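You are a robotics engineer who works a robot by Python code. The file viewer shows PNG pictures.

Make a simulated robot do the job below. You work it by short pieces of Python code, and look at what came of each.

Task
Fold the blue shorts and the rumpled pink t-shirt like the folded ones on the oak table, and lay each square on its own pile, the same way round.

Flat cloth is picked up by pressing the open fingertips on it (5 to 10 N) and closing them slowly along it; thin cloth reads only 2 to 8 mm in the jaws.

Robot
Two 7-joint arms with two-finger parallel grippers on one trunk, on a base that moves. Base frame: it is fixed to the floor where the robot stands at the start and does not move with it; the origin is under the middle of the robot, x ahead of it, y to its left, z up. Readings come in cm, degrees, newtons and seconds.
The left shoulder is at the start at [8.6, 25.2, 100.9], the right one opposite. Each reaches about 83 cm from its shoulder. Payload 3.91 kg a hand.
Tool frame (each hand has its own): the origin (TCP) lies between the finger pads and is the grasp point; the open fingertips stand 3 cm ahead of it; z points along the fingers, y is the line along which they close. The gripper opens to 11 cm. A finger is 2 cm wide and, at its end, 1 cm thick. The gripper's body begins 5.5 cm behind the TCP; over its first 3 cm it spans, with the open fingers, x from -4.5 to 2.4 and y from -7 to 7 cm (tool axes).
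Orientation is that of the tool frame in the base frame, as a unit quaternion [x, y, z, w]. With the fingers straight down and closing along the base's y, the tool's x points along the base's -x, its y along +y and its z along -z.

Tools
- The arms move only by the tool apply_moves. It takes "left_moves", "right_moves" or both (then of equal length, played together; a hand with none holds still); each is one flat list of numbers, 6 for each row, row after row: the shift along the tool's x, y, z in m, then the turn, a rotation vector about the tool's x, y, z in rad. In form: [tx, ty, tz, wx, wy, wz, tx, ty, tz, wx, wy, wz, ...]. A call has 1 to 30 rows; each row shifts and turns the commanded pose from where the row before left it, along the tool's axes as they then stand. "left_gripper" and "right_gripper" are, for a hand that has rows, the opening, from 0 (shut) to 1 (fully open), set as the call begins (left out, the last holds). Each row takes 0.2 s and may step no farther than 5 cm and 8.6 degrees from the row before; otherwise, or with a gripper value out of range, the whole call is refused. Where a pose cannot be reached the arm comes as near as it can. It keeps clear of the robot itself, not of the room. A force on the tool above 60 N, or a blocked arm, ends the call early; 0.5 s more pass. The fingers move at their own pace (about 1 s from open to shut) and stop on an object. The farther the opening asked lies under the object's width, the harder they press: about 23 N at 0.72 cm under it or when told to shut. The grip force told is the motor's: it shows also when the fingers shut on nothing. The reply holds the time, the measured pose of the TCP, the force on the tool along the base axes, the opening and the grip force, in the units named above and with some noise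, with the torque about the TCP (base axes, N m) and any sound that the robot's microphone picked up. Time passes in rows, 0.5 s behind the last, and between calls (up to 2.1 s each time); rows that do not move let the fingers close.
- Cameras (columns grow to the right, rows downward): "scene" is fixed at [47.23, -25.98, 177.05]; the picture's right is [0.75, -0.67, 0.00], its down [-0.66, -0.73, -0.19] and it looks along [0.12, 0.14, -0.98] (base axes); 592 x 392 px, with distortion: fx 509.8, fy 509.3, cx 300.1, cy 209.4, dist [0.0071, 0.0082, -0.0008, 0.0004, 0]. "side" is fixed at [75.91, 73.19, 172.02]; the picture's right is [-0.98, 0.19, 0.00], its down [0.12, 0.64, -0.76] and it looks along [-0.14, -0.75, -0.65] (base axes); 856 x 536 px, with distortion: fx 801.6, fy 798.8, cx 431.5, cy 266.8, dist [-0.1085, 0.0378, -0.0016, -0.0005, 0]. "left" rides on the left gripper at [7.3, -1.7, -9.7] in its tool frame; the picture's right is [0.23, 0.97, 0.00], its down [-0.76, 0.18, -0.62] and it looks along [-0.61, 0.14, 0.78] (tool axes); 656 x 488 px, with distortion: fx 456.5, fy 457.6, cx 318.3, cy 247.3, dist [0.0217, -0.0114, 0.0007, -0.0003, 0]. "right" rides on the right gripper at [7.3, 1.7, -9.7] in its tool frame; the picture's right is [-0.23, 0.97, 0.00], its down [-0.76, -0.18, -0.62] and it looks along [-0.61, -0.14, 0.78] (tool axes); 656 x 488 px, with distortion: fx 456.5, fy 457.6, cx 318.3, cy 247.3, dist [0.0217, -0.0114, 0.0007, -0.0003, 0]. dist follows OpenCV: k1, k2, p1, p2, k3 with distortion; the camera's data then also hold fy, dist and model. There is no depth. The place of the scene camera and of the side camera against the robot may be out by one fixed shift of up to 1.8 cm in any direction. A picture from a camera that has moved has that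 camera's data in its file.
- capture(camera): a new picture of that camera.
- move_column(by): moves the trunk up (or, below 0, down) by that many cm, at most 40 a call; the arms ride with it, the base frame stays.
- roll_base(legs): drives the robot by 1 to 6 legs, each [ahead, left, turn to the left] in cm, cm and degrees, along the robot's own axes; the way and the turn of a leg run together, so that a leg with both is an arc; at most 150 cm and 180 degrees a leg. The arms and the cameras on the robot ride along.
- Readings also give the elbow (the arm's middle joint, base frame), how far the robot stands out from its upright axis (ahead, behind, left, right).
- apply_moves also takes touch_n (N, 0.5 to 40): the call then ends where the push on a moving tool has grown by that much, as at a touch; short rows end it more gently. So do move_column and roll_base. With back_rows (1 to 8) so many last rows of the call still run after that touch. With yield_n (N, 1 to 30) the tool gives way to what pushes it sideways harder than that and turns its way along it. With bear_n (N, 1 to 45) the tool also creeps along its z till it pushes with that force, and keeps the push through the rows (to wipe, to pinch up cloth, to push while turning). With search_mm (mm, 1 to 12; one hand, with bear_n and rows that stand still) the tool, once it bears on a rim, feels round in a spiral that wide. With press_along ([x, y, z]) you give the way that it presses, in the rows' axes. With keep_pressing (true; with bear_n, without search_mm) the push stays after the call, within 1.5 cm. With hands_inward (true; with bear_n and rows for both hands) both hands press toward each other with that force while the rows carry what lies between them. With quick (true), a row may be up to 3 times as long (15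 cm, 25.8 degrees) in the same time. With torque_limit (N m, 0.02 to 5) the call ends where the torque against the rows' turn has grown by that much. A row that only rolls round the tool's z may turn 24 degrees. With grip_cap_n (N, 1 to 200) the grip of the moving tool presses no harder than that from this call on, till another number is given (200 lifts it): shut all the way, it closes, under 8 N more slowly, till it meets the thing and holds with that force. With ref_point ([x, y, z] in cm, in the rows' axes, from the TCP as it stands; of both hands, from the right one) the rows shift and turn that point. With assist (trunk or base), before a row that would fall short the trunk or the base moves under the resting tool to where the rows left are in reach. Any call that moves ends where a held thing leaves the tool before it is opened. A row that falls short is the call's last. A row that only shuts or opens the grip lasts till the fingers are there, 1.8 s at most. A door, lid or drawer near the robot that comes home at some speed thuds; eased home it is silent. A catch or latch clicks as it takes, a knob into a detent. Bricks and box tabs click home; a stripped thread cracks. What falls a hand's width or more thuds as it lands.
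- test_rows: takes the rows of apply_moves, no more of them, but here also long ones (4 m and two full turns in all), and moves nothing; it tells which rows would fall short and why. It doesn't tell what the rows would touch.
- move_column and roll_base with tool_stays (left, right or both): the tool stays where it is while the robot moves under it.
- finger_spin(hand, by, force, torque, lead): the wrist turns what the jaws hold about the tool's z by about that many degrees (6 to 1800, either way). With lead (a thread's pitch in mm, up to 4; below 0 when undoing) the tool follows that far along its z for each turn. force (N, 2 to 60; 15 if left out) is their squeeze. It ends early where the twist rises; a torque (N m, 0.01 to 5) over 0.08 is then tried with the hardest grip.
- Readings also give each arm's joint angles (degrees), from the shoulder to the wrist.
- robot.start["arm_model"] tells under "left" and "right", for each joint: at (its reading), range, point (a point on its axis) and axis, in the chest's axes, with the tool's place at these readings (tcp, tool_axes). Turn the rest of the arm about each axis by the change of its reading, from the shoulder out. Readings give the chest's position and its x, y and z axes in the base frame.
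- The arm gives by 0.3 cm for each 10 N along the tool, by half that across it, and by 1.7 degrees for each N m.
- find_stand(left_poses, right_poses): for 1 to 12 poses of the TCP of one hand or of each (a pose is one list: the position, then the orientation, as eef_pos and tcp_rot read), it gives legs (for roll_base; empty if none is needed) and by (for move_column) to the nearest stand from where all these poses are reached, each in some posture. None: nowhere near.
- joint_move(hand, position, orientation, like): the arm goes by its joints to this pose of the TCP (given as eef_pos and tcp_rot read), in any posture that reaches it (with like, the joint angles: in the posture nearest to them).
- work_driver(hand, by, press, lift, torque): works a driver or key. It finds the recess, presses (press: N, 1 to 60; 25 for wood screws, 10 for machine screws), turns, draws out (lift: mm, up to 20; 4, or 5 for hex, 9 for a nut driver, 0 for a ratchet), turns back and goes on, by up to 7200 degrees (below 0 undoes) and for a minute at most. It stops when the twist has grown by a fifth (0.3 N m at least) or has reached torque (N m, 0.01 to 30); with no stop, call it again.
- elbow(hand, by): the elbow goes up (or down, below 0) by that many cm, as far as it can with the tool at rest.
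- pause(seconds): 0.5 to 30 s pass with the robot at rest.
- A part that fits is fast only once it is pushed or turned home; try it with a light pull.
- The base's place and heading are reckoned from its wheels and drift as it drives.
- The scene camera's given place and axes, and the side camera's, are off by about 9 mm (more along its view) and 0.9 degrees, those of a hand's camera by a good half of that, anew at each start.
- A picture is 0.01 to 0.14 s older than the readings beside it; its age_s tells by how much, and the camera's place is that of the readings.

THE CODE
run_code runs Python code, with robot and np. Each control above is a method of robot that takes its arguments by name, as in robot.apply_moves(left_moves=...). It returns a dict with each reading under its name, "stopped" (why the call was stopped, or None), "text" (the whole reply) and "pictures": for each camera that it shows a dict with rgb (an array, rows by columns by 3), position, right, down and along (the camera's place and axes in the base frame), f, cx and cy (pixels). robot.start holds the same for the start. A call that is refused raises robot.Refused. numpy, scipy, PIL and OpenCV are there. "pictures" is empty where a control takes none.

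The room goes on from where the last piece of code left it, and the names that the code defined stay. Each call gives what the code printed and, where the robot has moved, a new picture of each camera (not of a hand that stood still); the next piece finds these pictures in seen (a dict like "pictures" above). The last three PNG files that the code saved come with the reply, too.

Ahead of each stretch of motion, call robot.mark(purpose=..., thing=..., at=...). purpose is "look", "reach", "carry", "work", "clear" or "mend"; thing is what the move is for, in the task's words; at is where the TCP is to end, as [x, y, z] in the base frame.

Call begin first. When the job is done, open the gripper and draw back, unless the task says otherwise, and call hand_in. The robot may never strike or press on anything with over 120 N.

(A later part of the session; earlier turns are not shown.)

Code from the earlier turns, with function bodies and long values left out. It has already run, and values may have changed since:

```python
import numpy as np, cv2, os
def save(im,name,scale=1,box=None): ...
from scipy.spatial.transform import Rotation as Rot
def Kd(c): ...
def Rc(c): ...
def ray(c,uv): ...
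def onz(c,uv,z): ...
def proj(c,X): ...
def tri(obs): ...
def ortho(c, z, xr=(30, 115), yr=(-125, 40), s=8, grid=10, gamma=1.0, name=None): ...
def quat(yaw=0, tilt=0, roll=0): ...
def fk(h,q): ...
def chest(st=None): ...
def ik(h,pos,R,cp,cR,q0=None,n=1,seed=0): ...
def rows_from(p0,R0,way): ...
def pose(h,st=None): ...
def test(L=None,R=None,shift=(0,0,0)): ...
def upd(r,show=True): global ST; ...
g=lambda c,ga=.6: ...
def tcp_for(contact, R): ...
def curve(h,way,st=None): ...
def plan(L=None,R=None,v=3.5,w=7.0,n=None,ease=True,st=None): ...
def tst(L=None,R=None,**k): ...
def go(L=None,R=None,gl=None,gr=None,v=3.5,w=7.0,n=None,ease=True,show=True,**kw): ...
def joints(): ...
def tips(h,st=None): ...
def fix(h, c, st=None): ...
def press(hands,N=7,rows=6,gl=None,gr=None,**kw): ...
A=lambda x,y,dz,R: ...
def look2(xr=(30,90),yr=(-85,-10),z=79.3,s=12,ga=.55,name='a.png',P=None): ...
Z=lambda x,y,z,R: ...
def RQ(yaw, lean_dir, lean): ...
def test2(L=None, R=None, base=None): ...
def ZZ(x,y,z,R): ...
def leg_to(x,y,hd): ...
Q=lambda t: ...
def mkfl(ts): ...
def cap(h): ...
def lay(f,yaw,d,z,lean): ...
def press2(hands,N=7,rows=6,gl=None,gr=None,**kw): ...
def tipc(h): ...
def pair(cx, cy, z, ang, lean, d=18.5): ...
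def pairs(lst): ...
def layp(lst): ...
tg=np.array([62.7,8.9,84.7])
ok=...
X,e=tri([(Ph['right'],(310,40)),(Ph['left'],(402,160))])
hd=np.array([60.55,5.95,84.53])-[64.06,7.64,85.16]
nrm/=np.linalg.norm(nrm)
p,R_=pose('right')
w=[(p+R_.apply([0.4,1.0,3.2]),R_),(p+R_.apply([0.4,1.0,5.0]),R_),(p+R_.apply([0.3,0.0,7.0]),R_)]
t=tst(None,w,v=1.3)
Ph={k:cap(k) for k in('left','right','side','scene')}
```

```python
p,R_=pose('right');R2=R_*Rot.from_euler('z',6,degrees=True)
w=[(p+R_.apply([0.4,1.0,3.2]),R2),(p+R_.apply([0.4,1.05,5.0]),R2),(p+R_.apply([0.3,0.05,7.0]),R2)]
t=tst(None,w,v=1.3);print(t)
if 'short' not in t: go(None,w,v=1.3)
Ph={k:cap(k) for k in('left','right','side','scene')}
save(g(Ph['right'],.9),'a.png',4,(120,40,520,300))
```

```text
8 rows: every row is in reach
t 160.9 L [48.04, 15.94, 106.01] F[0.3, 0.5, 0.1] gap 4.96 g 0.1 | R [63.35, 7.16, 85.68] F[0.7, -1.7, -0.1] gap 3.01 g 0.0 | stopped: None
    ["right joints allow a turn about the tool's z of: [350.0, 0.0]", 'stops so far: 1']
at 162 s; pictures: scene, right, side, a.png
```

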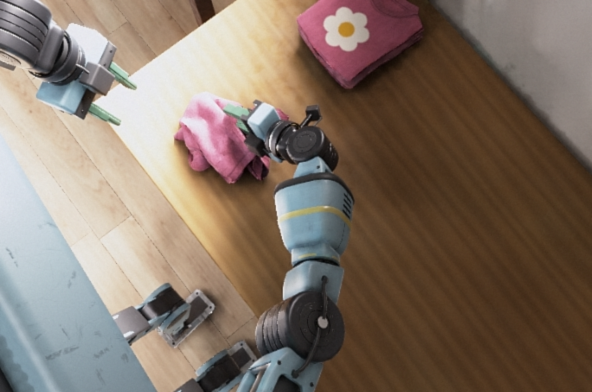

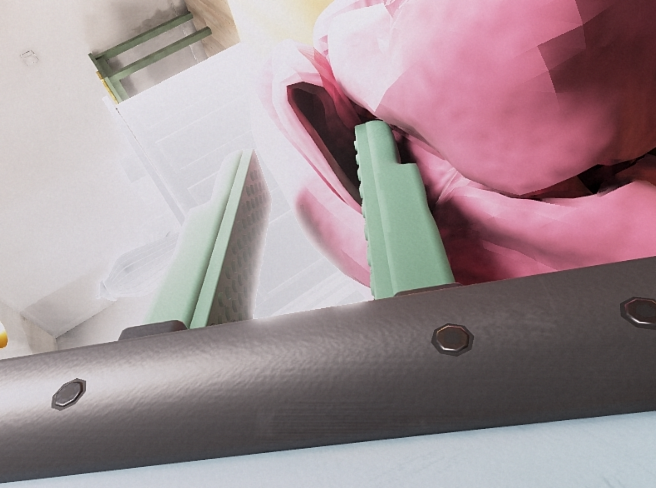

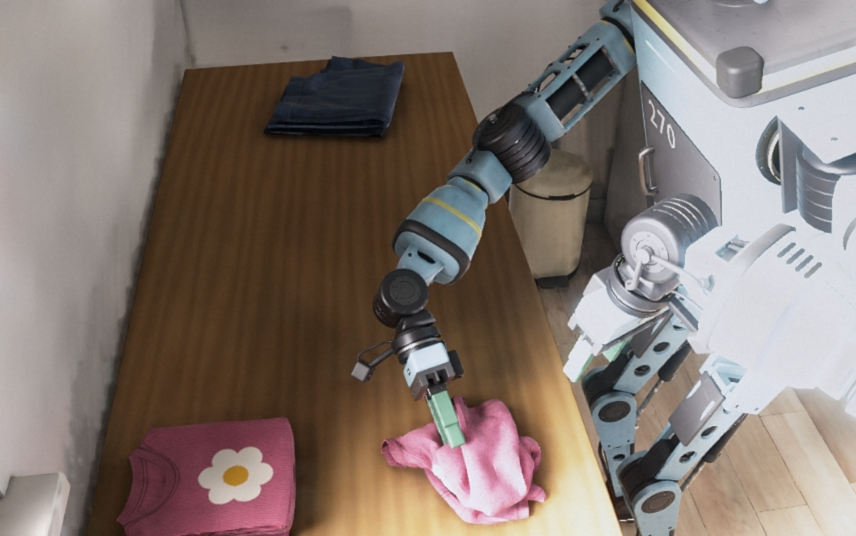

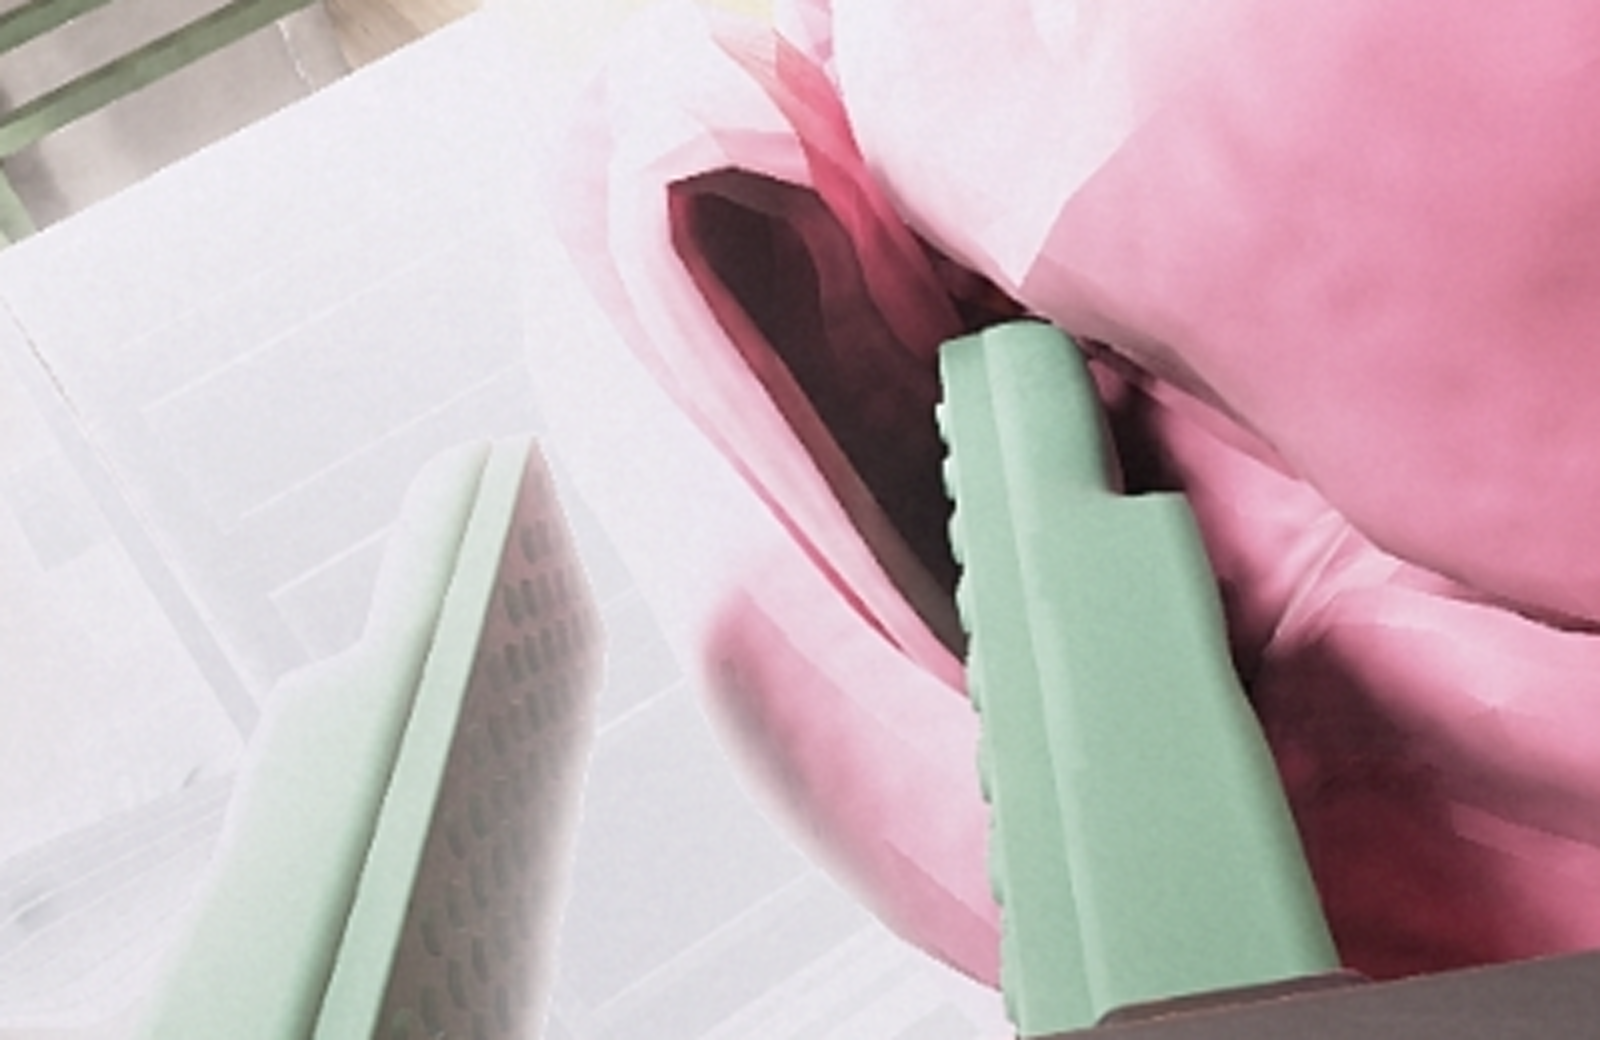

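```python
save(Ph['left'],'b.png',7,(300,60,480,220))
p,R_=pose('right')
v=ray(Ph['right'],(288,86))[0];c=Ph['right']['position']
for t in (13,14,15,16,17,18):
    Y=c+t*v;print(t,Y,R_.inv().apply(Y-p),(proj(Ph['left'],Y)-[300,60])*7)
print((proj(Ph['left'],tips('right'))-[300,60])*7)
```

```text
13 [65.65  9.61 84.27] [ 2.78 -0.03  2.35] [823.87 576.83]
14 [65.18 10.43 83.94] [ 2.48 -0.17  3.3 ] [844.98 495.08]
15 [64.71 11.25 83.62] [ 2.18 -0.31  4.24] [866.75 410.79]
16 [64.24 12.07 83.29] [ 1.87 -0.45  5.18] [889.22 323.87]
17 [63.77 12.89 82.97] [ 1.57 -0.59  6.12] [912.42 234.17]
18 [63.3  13.71 82.65] [ 1.27 -0.72  7.07] [936.38 141.56]
[[665.04 448.41]
 [529.07 394.36]
 [795.05 507.39]
 [652.67 451.06]]
at 162 s; pictures: b.png
```

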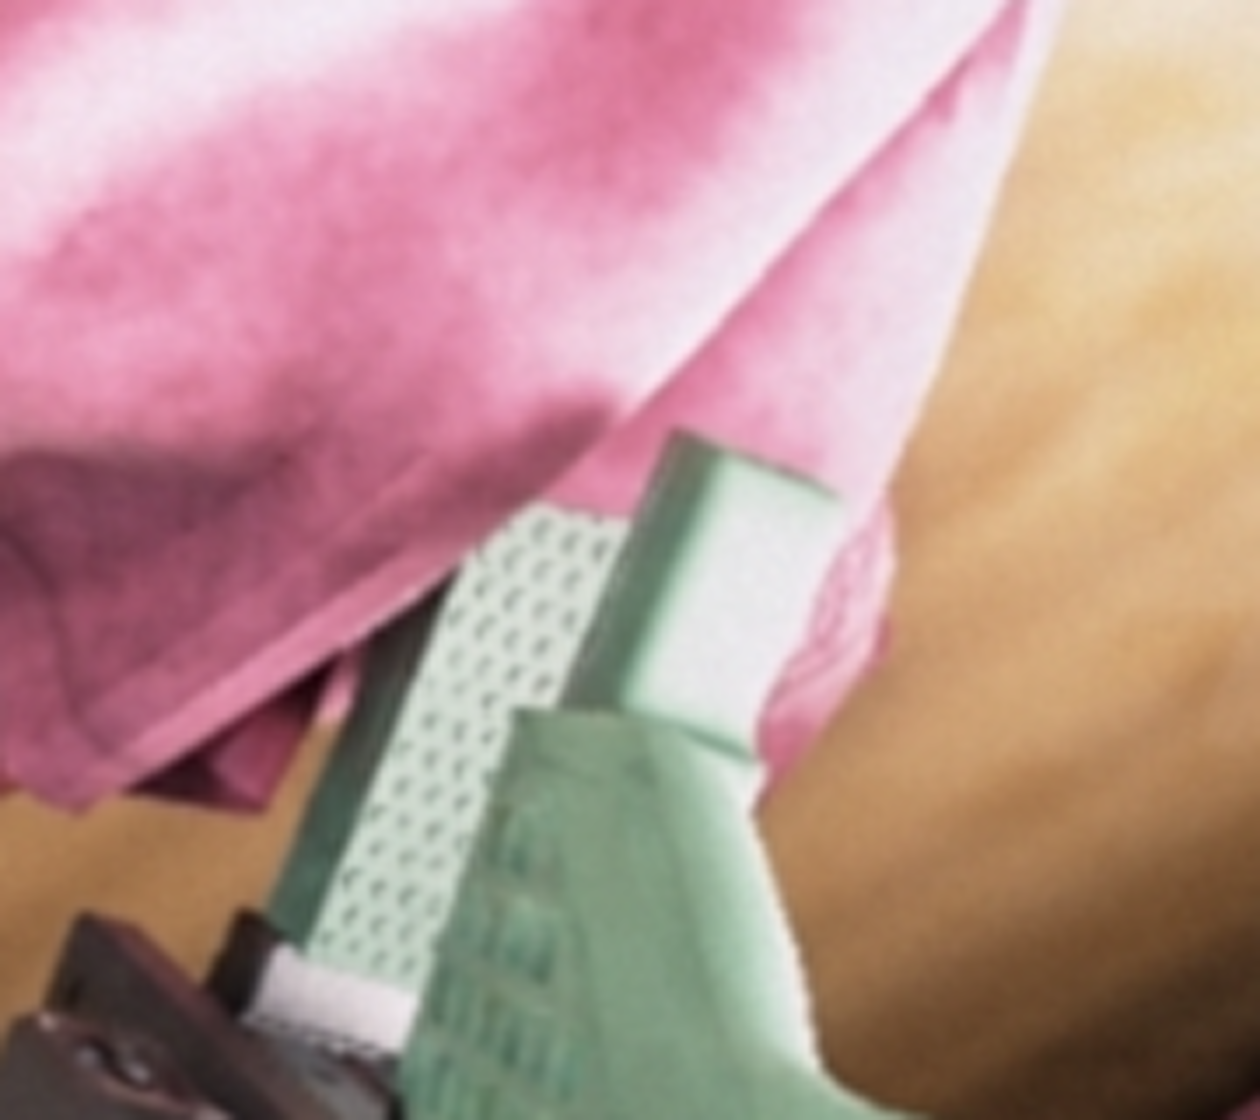

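```python
robot.mark(purpose='mend',thing='pink t-shirt (get both layers of the hem corner)',at=[63.5,9,85])
p,R_=pose('right')
w=[(p+R_.apply([0.2,0.1,-1.5]),R_),(p+R_.apply([0.7,1.0,-1.3]),R_),(p+R_.apply([0.7,0.9,0.2]),R_)]
t=tst(None,w,v=1.0);print(t)
if 'short' not in t: go(None,w,v=1.0)
Ph={k:cap(k) for k in('left','right')}
save(g(Ph['right'],.9),'a.png',4,(120,40,520,300));save(Ph['left'],'b.png',7,(300,60,480,220))
```

```text
7 rows: right hand would fall short: row 6, 7 (row 6: the arm would meet the robot's body; short by 0.6 cm and 0.0 degrees; the last pose is in reach with the trunk moved by -5.0 cm; with assist the robot looks for a place from which the rows are in reach)
at 163 s; pictures: scene, side, a.png, b.png
```

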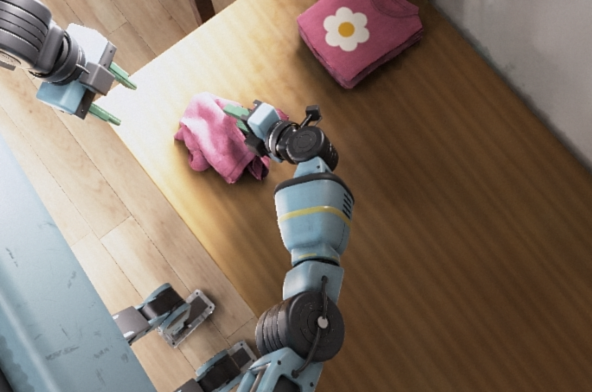

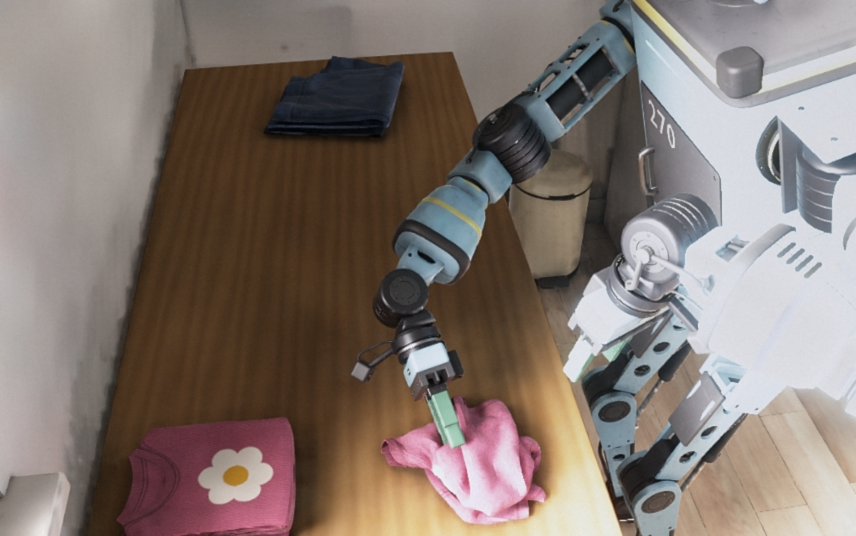

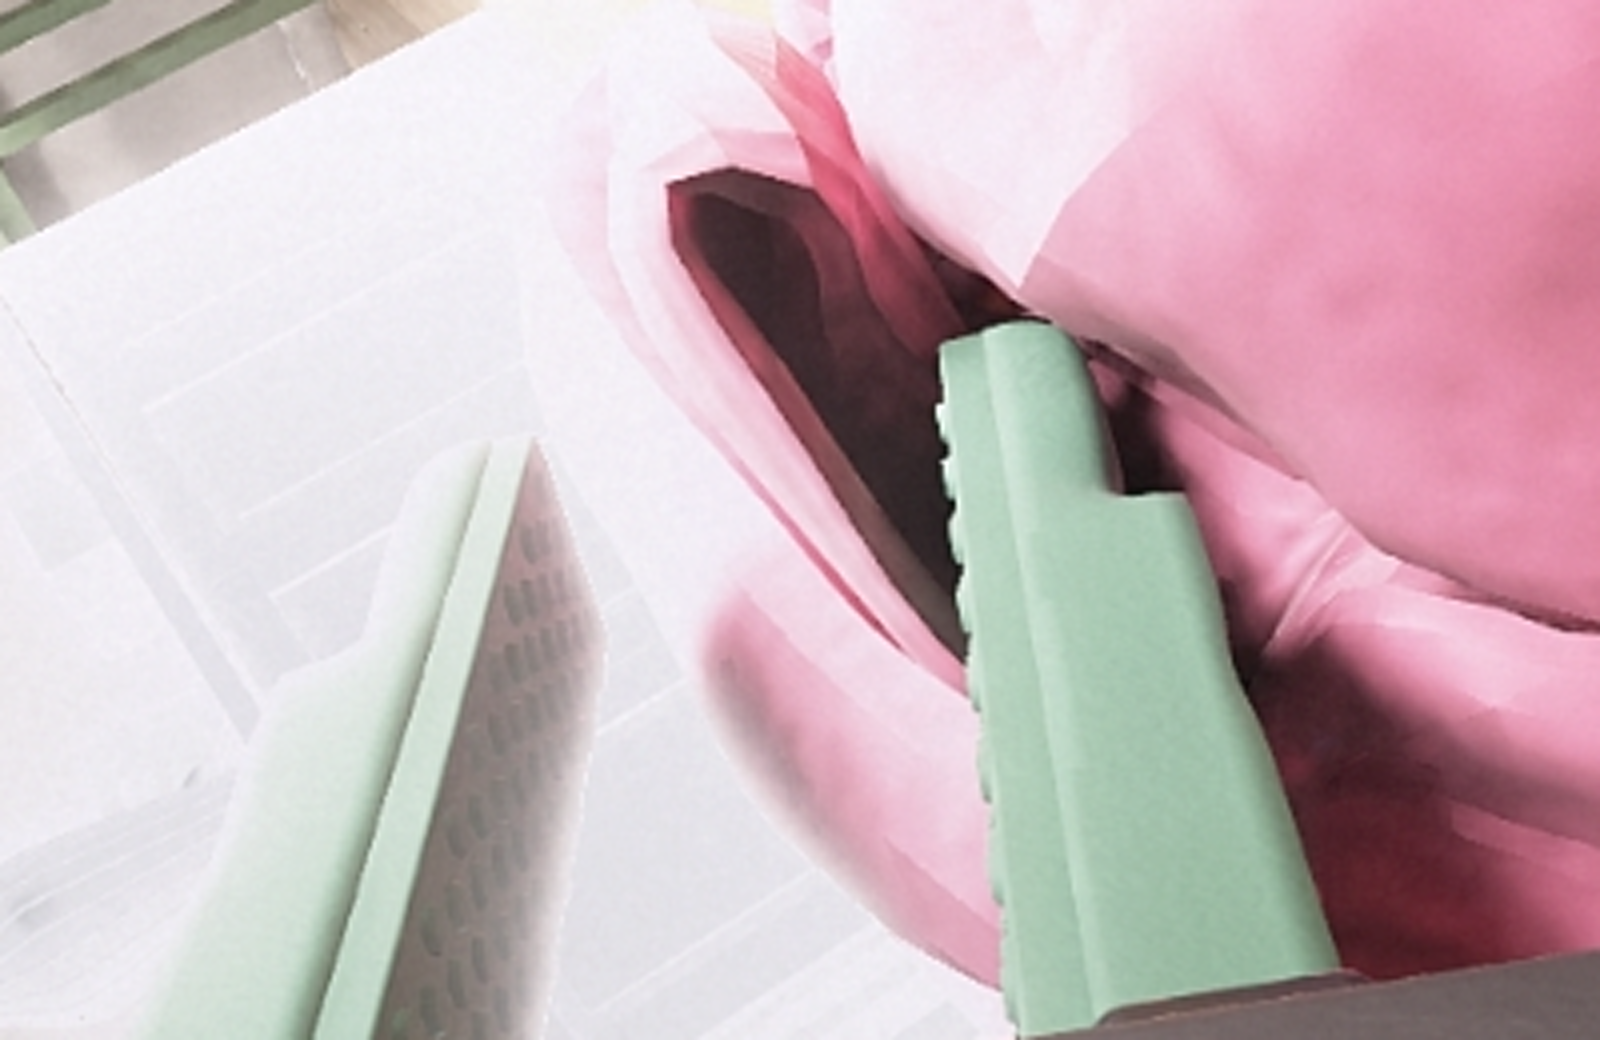

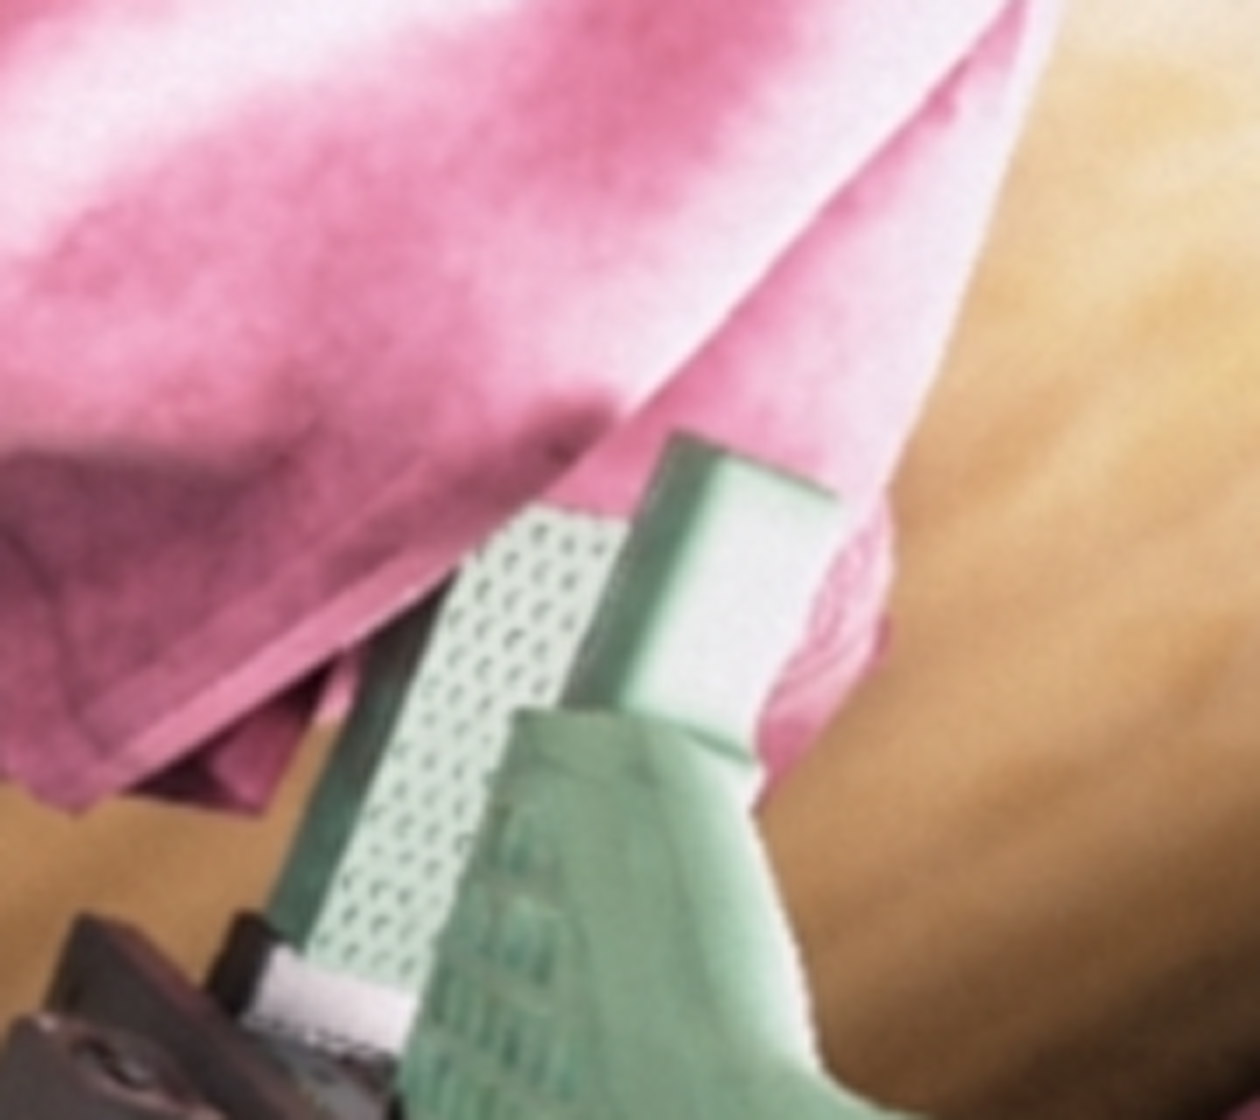

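```python
p,R_=pose('right');tp=tipc('right');R3=Rot.from_euler('z',-8,degrees=True)*R_
w=[ZZ(*(tp+R_.apply(d)),R3) for d in ([0.3,0.1,-1.5],[0.9,1.0,-1.3],[0.9,0.9,0.2])]
t=tst(None,w+[ZZ(*(tp+R_.apply([0.9,0.3,2])),R3)],v=1.0);print(t)
if 'short' not in t: go(None,w,v=1.0)
Ph={k:cap(k) for k in('left','right')}
save(g(Ph['right'],.9),'a.png',4,(120,40,520,300));save(Ph['left'],'b.png',7,(300,60,480,220))
```

```text
8 rows: every row is in reach
t 167.4 L [48.04, 15.93, 106.02] F[0.1, 0.2, -0.2] gap 4.96 g 0.0 | R [63.78, 6.97, 84.73] F[-0.1, -1.6, -0.3] gap 3.01 g 0.2 | stopped: None
    ["right joints allow a turn about the tool's z of: [350.0, -10.0]", 'stops so far: 1']
at 168 s; pictures: scene, right, side, a.png, b.png
```

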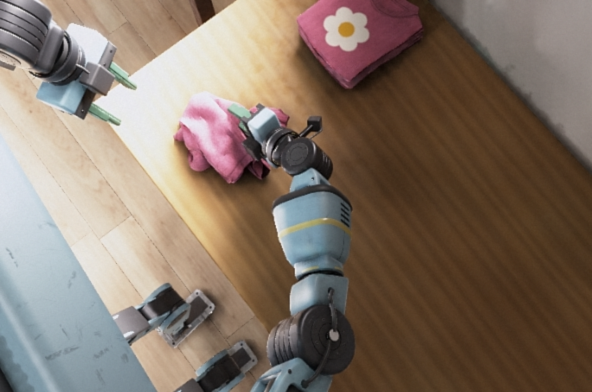

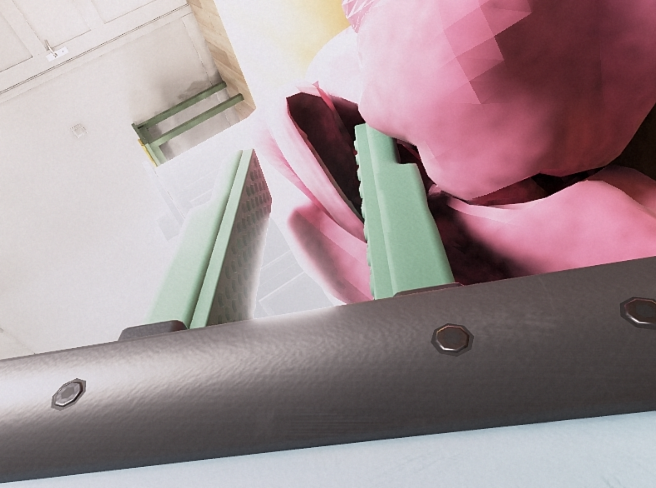

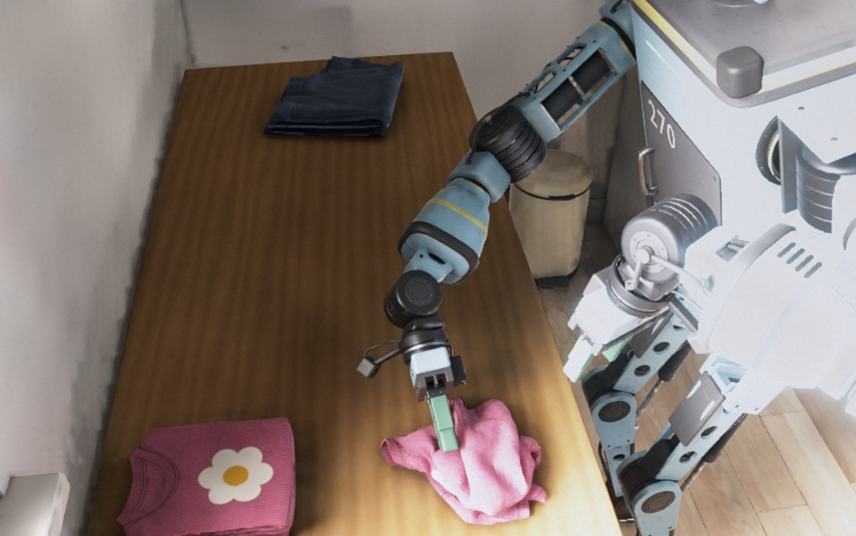

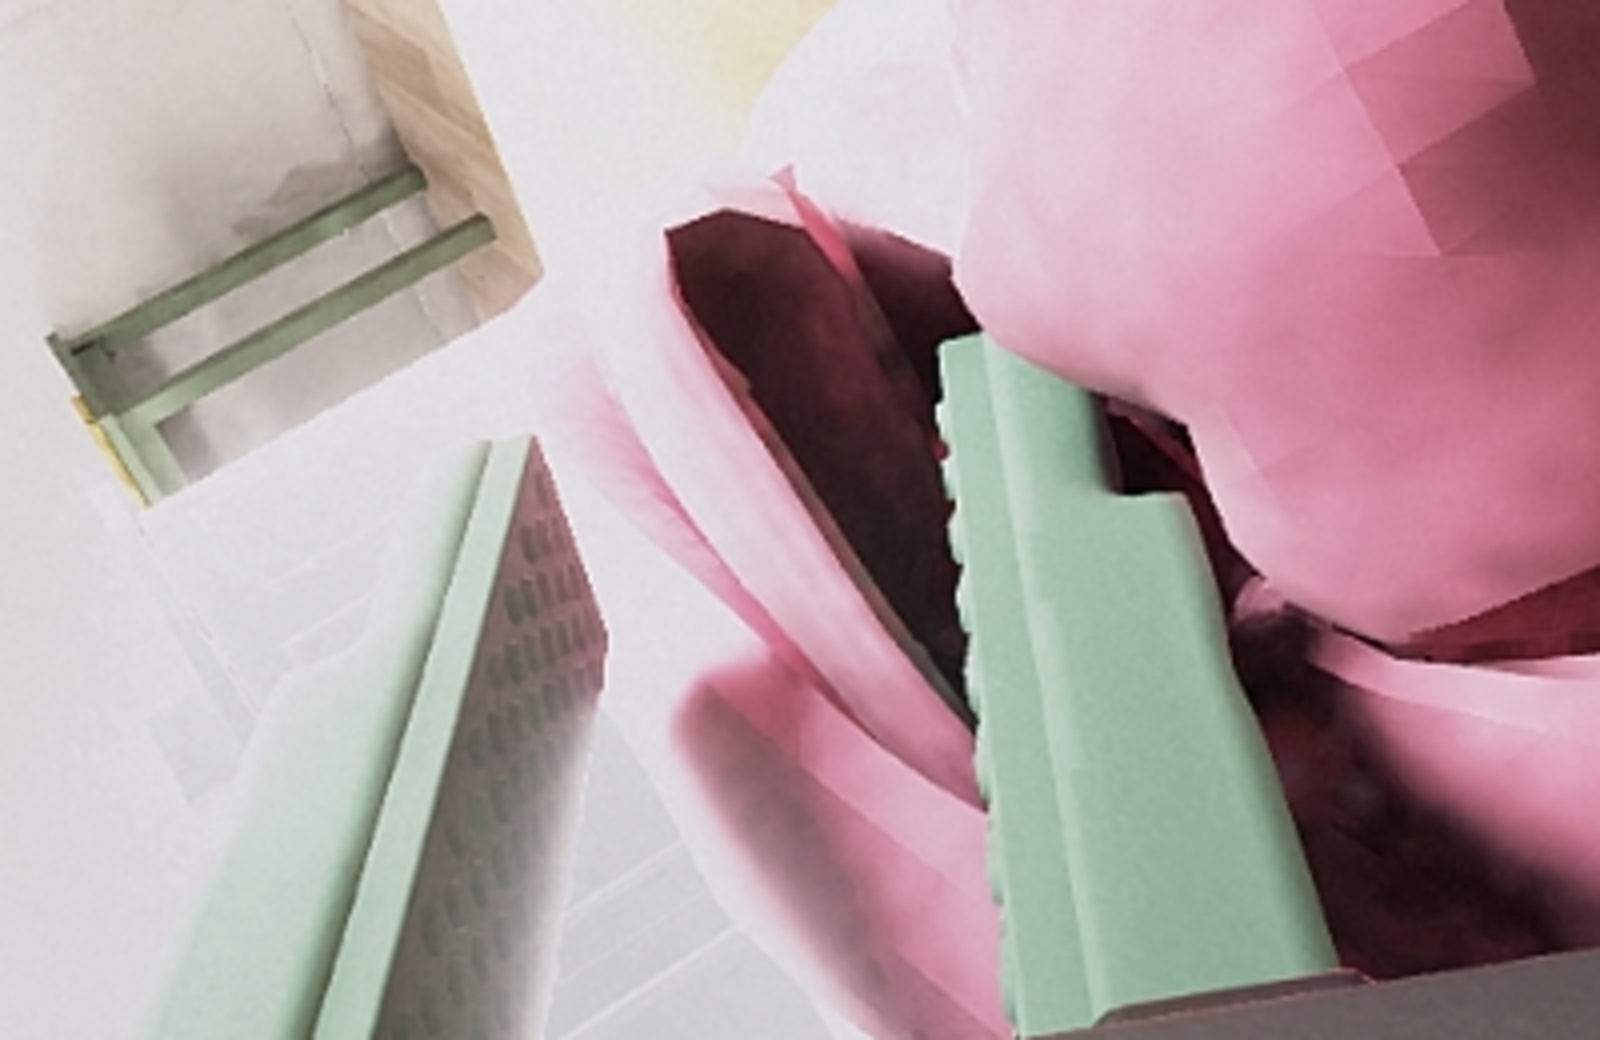

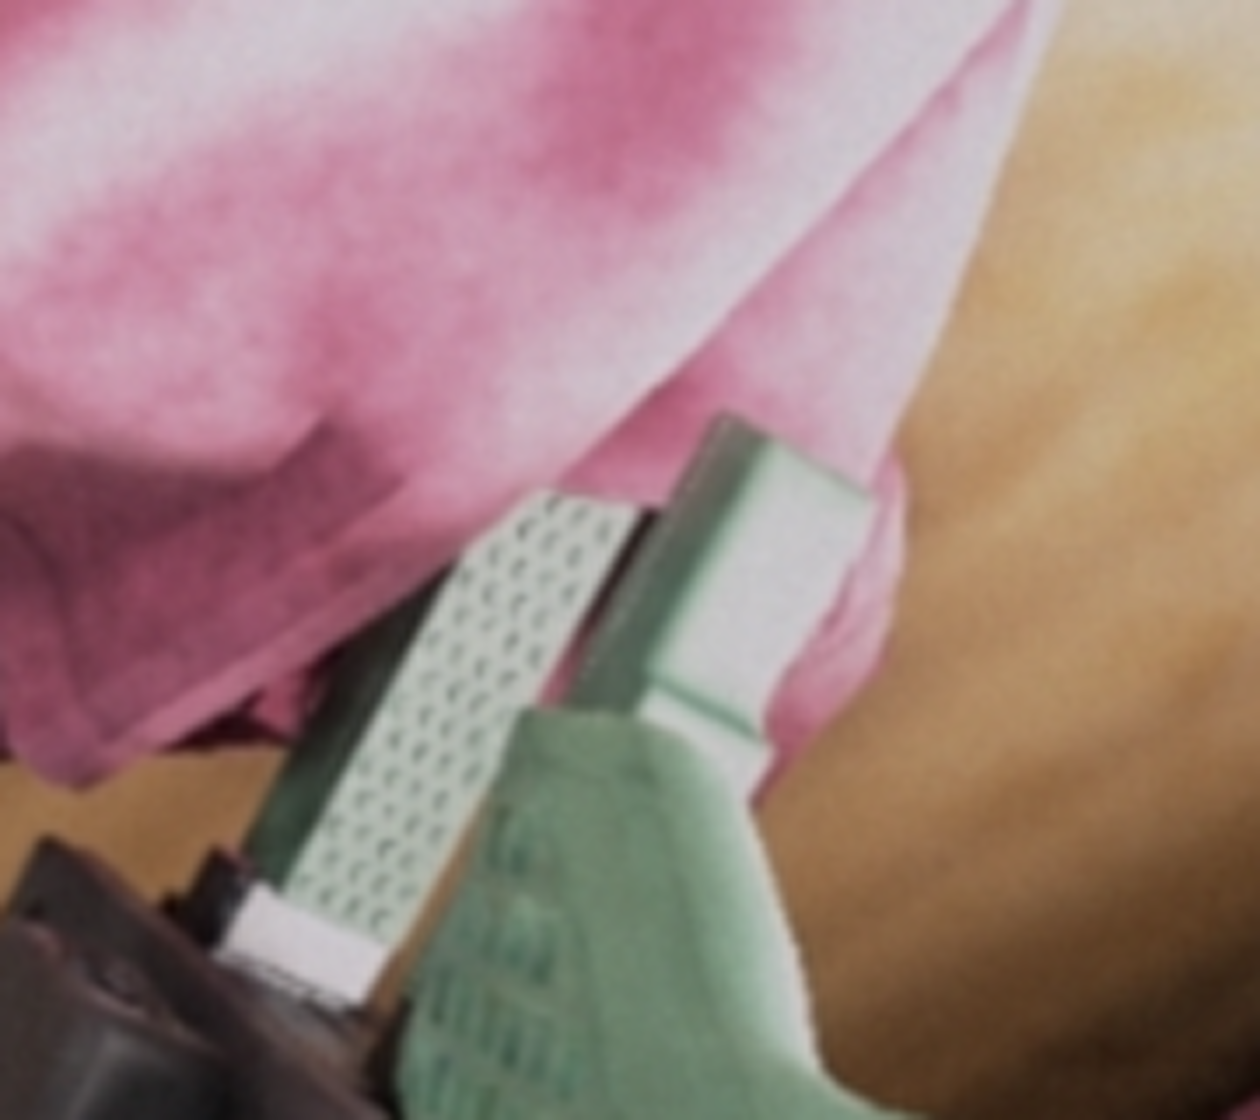

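```python
p,R_=pose('right')
w=[(p+R_.apply([0.3,-0.2,1.9]),R_)]
t=tst(None,w,v=.8);print(t)
if 'short' not in t: go(None,w,v=.8)
Ph={k:cap(k) for k in('left','right')}
save(g(Ph['right'],.9),'a.png',4,(120,40,520,300));save(Ph['left'],'b.png',7,(300,60,480,220))
```

```text
5 rows: every row is in reach
t 169.3 L [48.04, 15.93, 106.01] F[0.2, -0.2, -0.2] gap 4.96 g 0.1 | R [63.98, 8.74, 83.92] F[0.4, -2.0, 0.2] gap 3.01 g 0.0 | stopped: None
    ["right joints allow a turn about the tool's z of: [350.0, 0.0]", 'stops so far: 1']
at 170 s; pictures: scene, right, side, a.png, b.png
```

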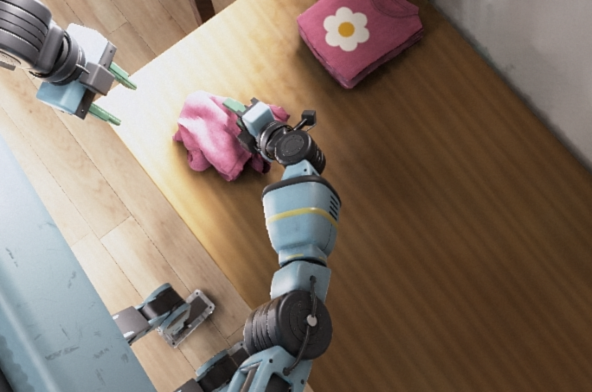

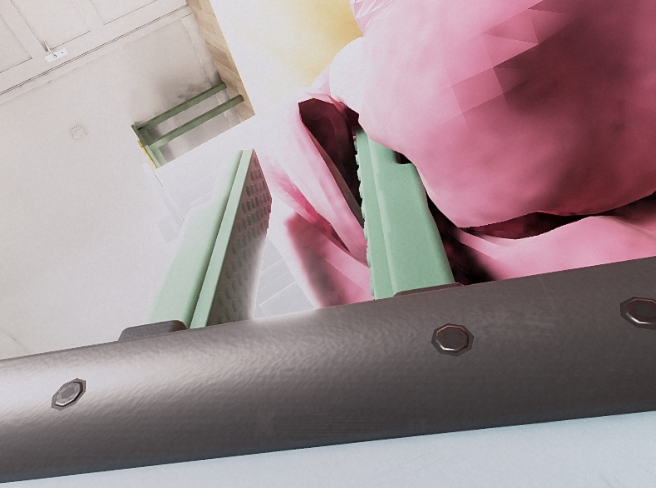

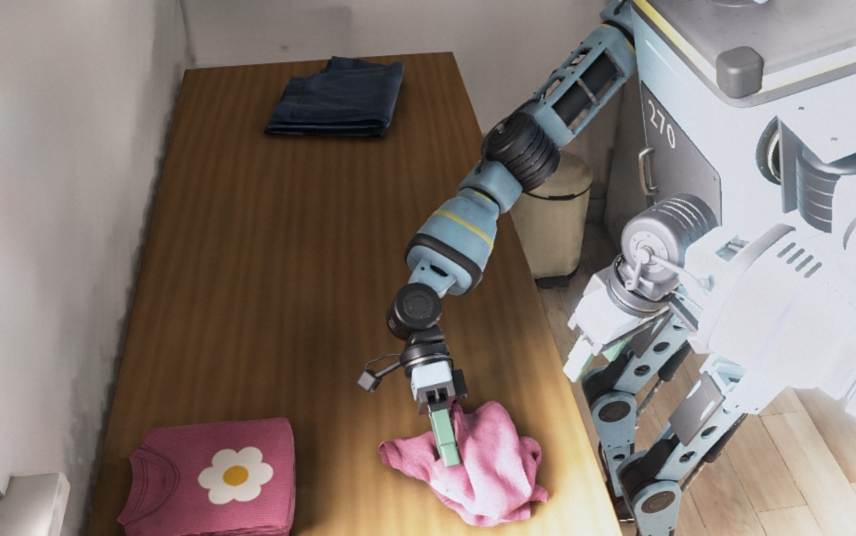

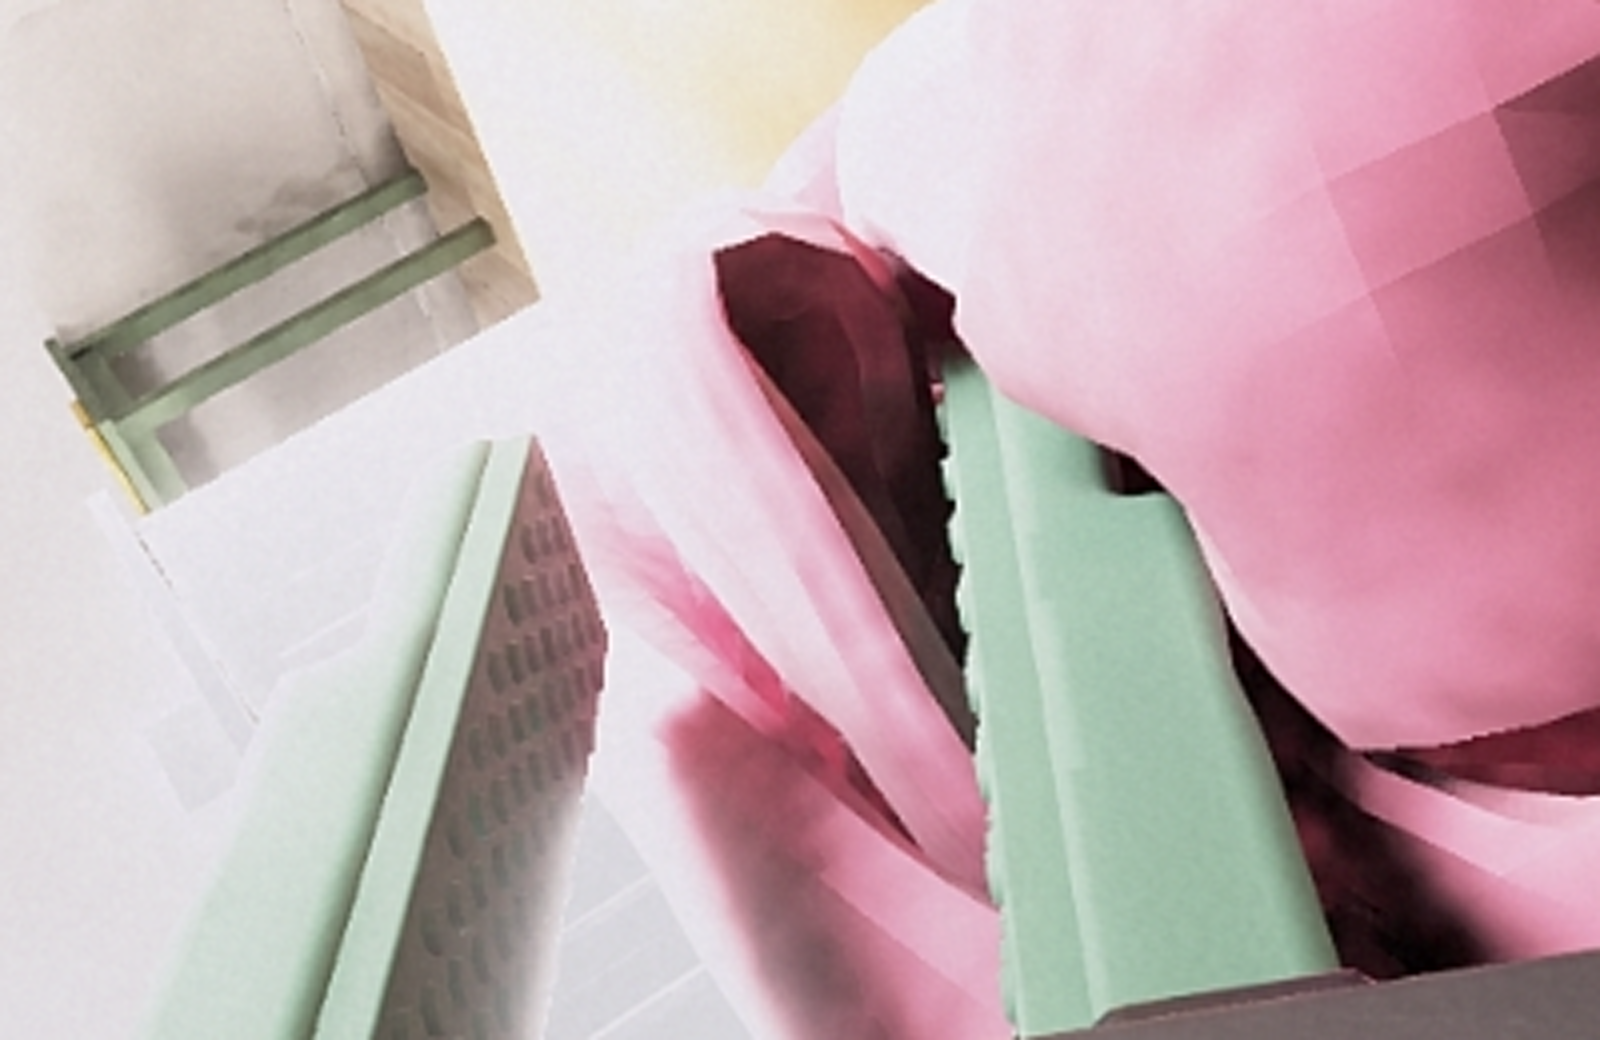

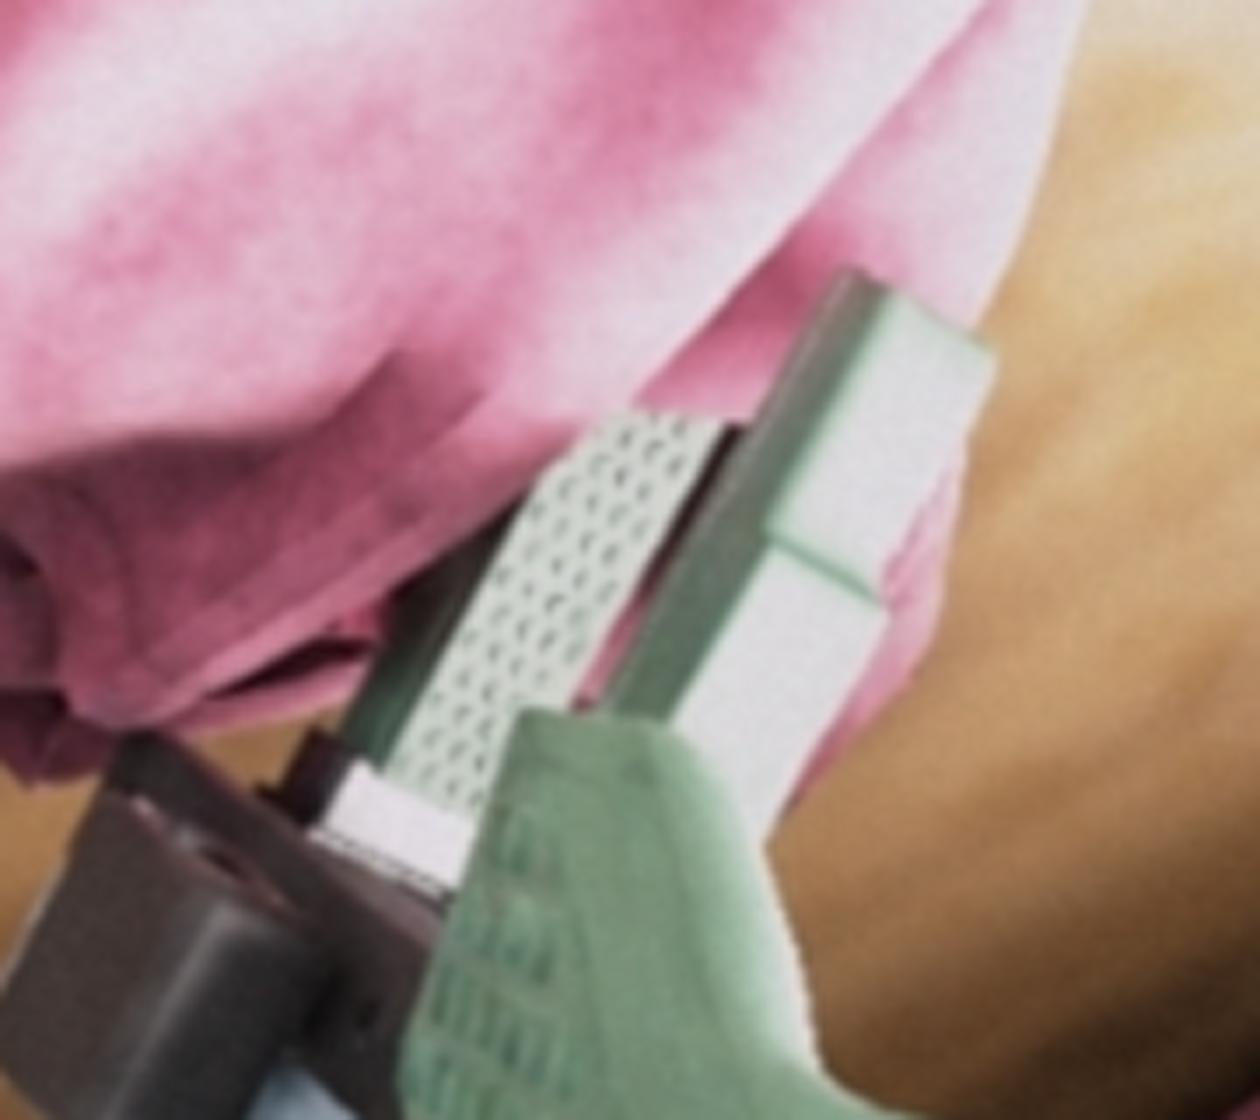

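```python
robot.mark(purpose='work',thing='pink t-shirt (lift it by the hem corner to let it hang out)',at=[62,-20,132])
upd(robot.apply_moves(right_moves=[0.]*24,right_gripper=0))
p,R_=pose('right')
w=[(p+[-0.5,-3,9],RQ(175,85,55))]
t=tst(None,w,v=2);print(t)
if 'short' not in t: go(None,w,v=2)
Ph={k:cap(k) for k in('left','right','side')}
save(g(Ph['right'],.9),'a.png',4,(120,40,520,300));save(Ph['side'],'b.png',6,(370,330,570,536))
```

```text
t 171.5 L [48.04, 15.95, 106.01] F[0.3, 0.3, -0.1] gap 4.96 g 0.0 | R [63.98, 8.75, 83.93] F[0.5, -1.8, -0.5] gap 0.37 g 22.5 | stopped: None
    ["right joints allow a turn about the tool's z of: [350.0, 0.0]", 'stops so far: 1']
7 rows: every row is in reach
t 173.5 L [48.04, 15.95, 105.99] F[0.3, 0.4, -0.3] gap 4.96 g 0.1 | R [63.5, 5.72, 92.9] F[0.2, -1.4, -1.0] gap 0.37 g 22.5 | stopped: None
    ["right joints allow a turn about the tool's z of: [330.0, -50.0]", 'stops so far: 1']
at 174 s; pictures: scene, right, side, a.png, b.png
```

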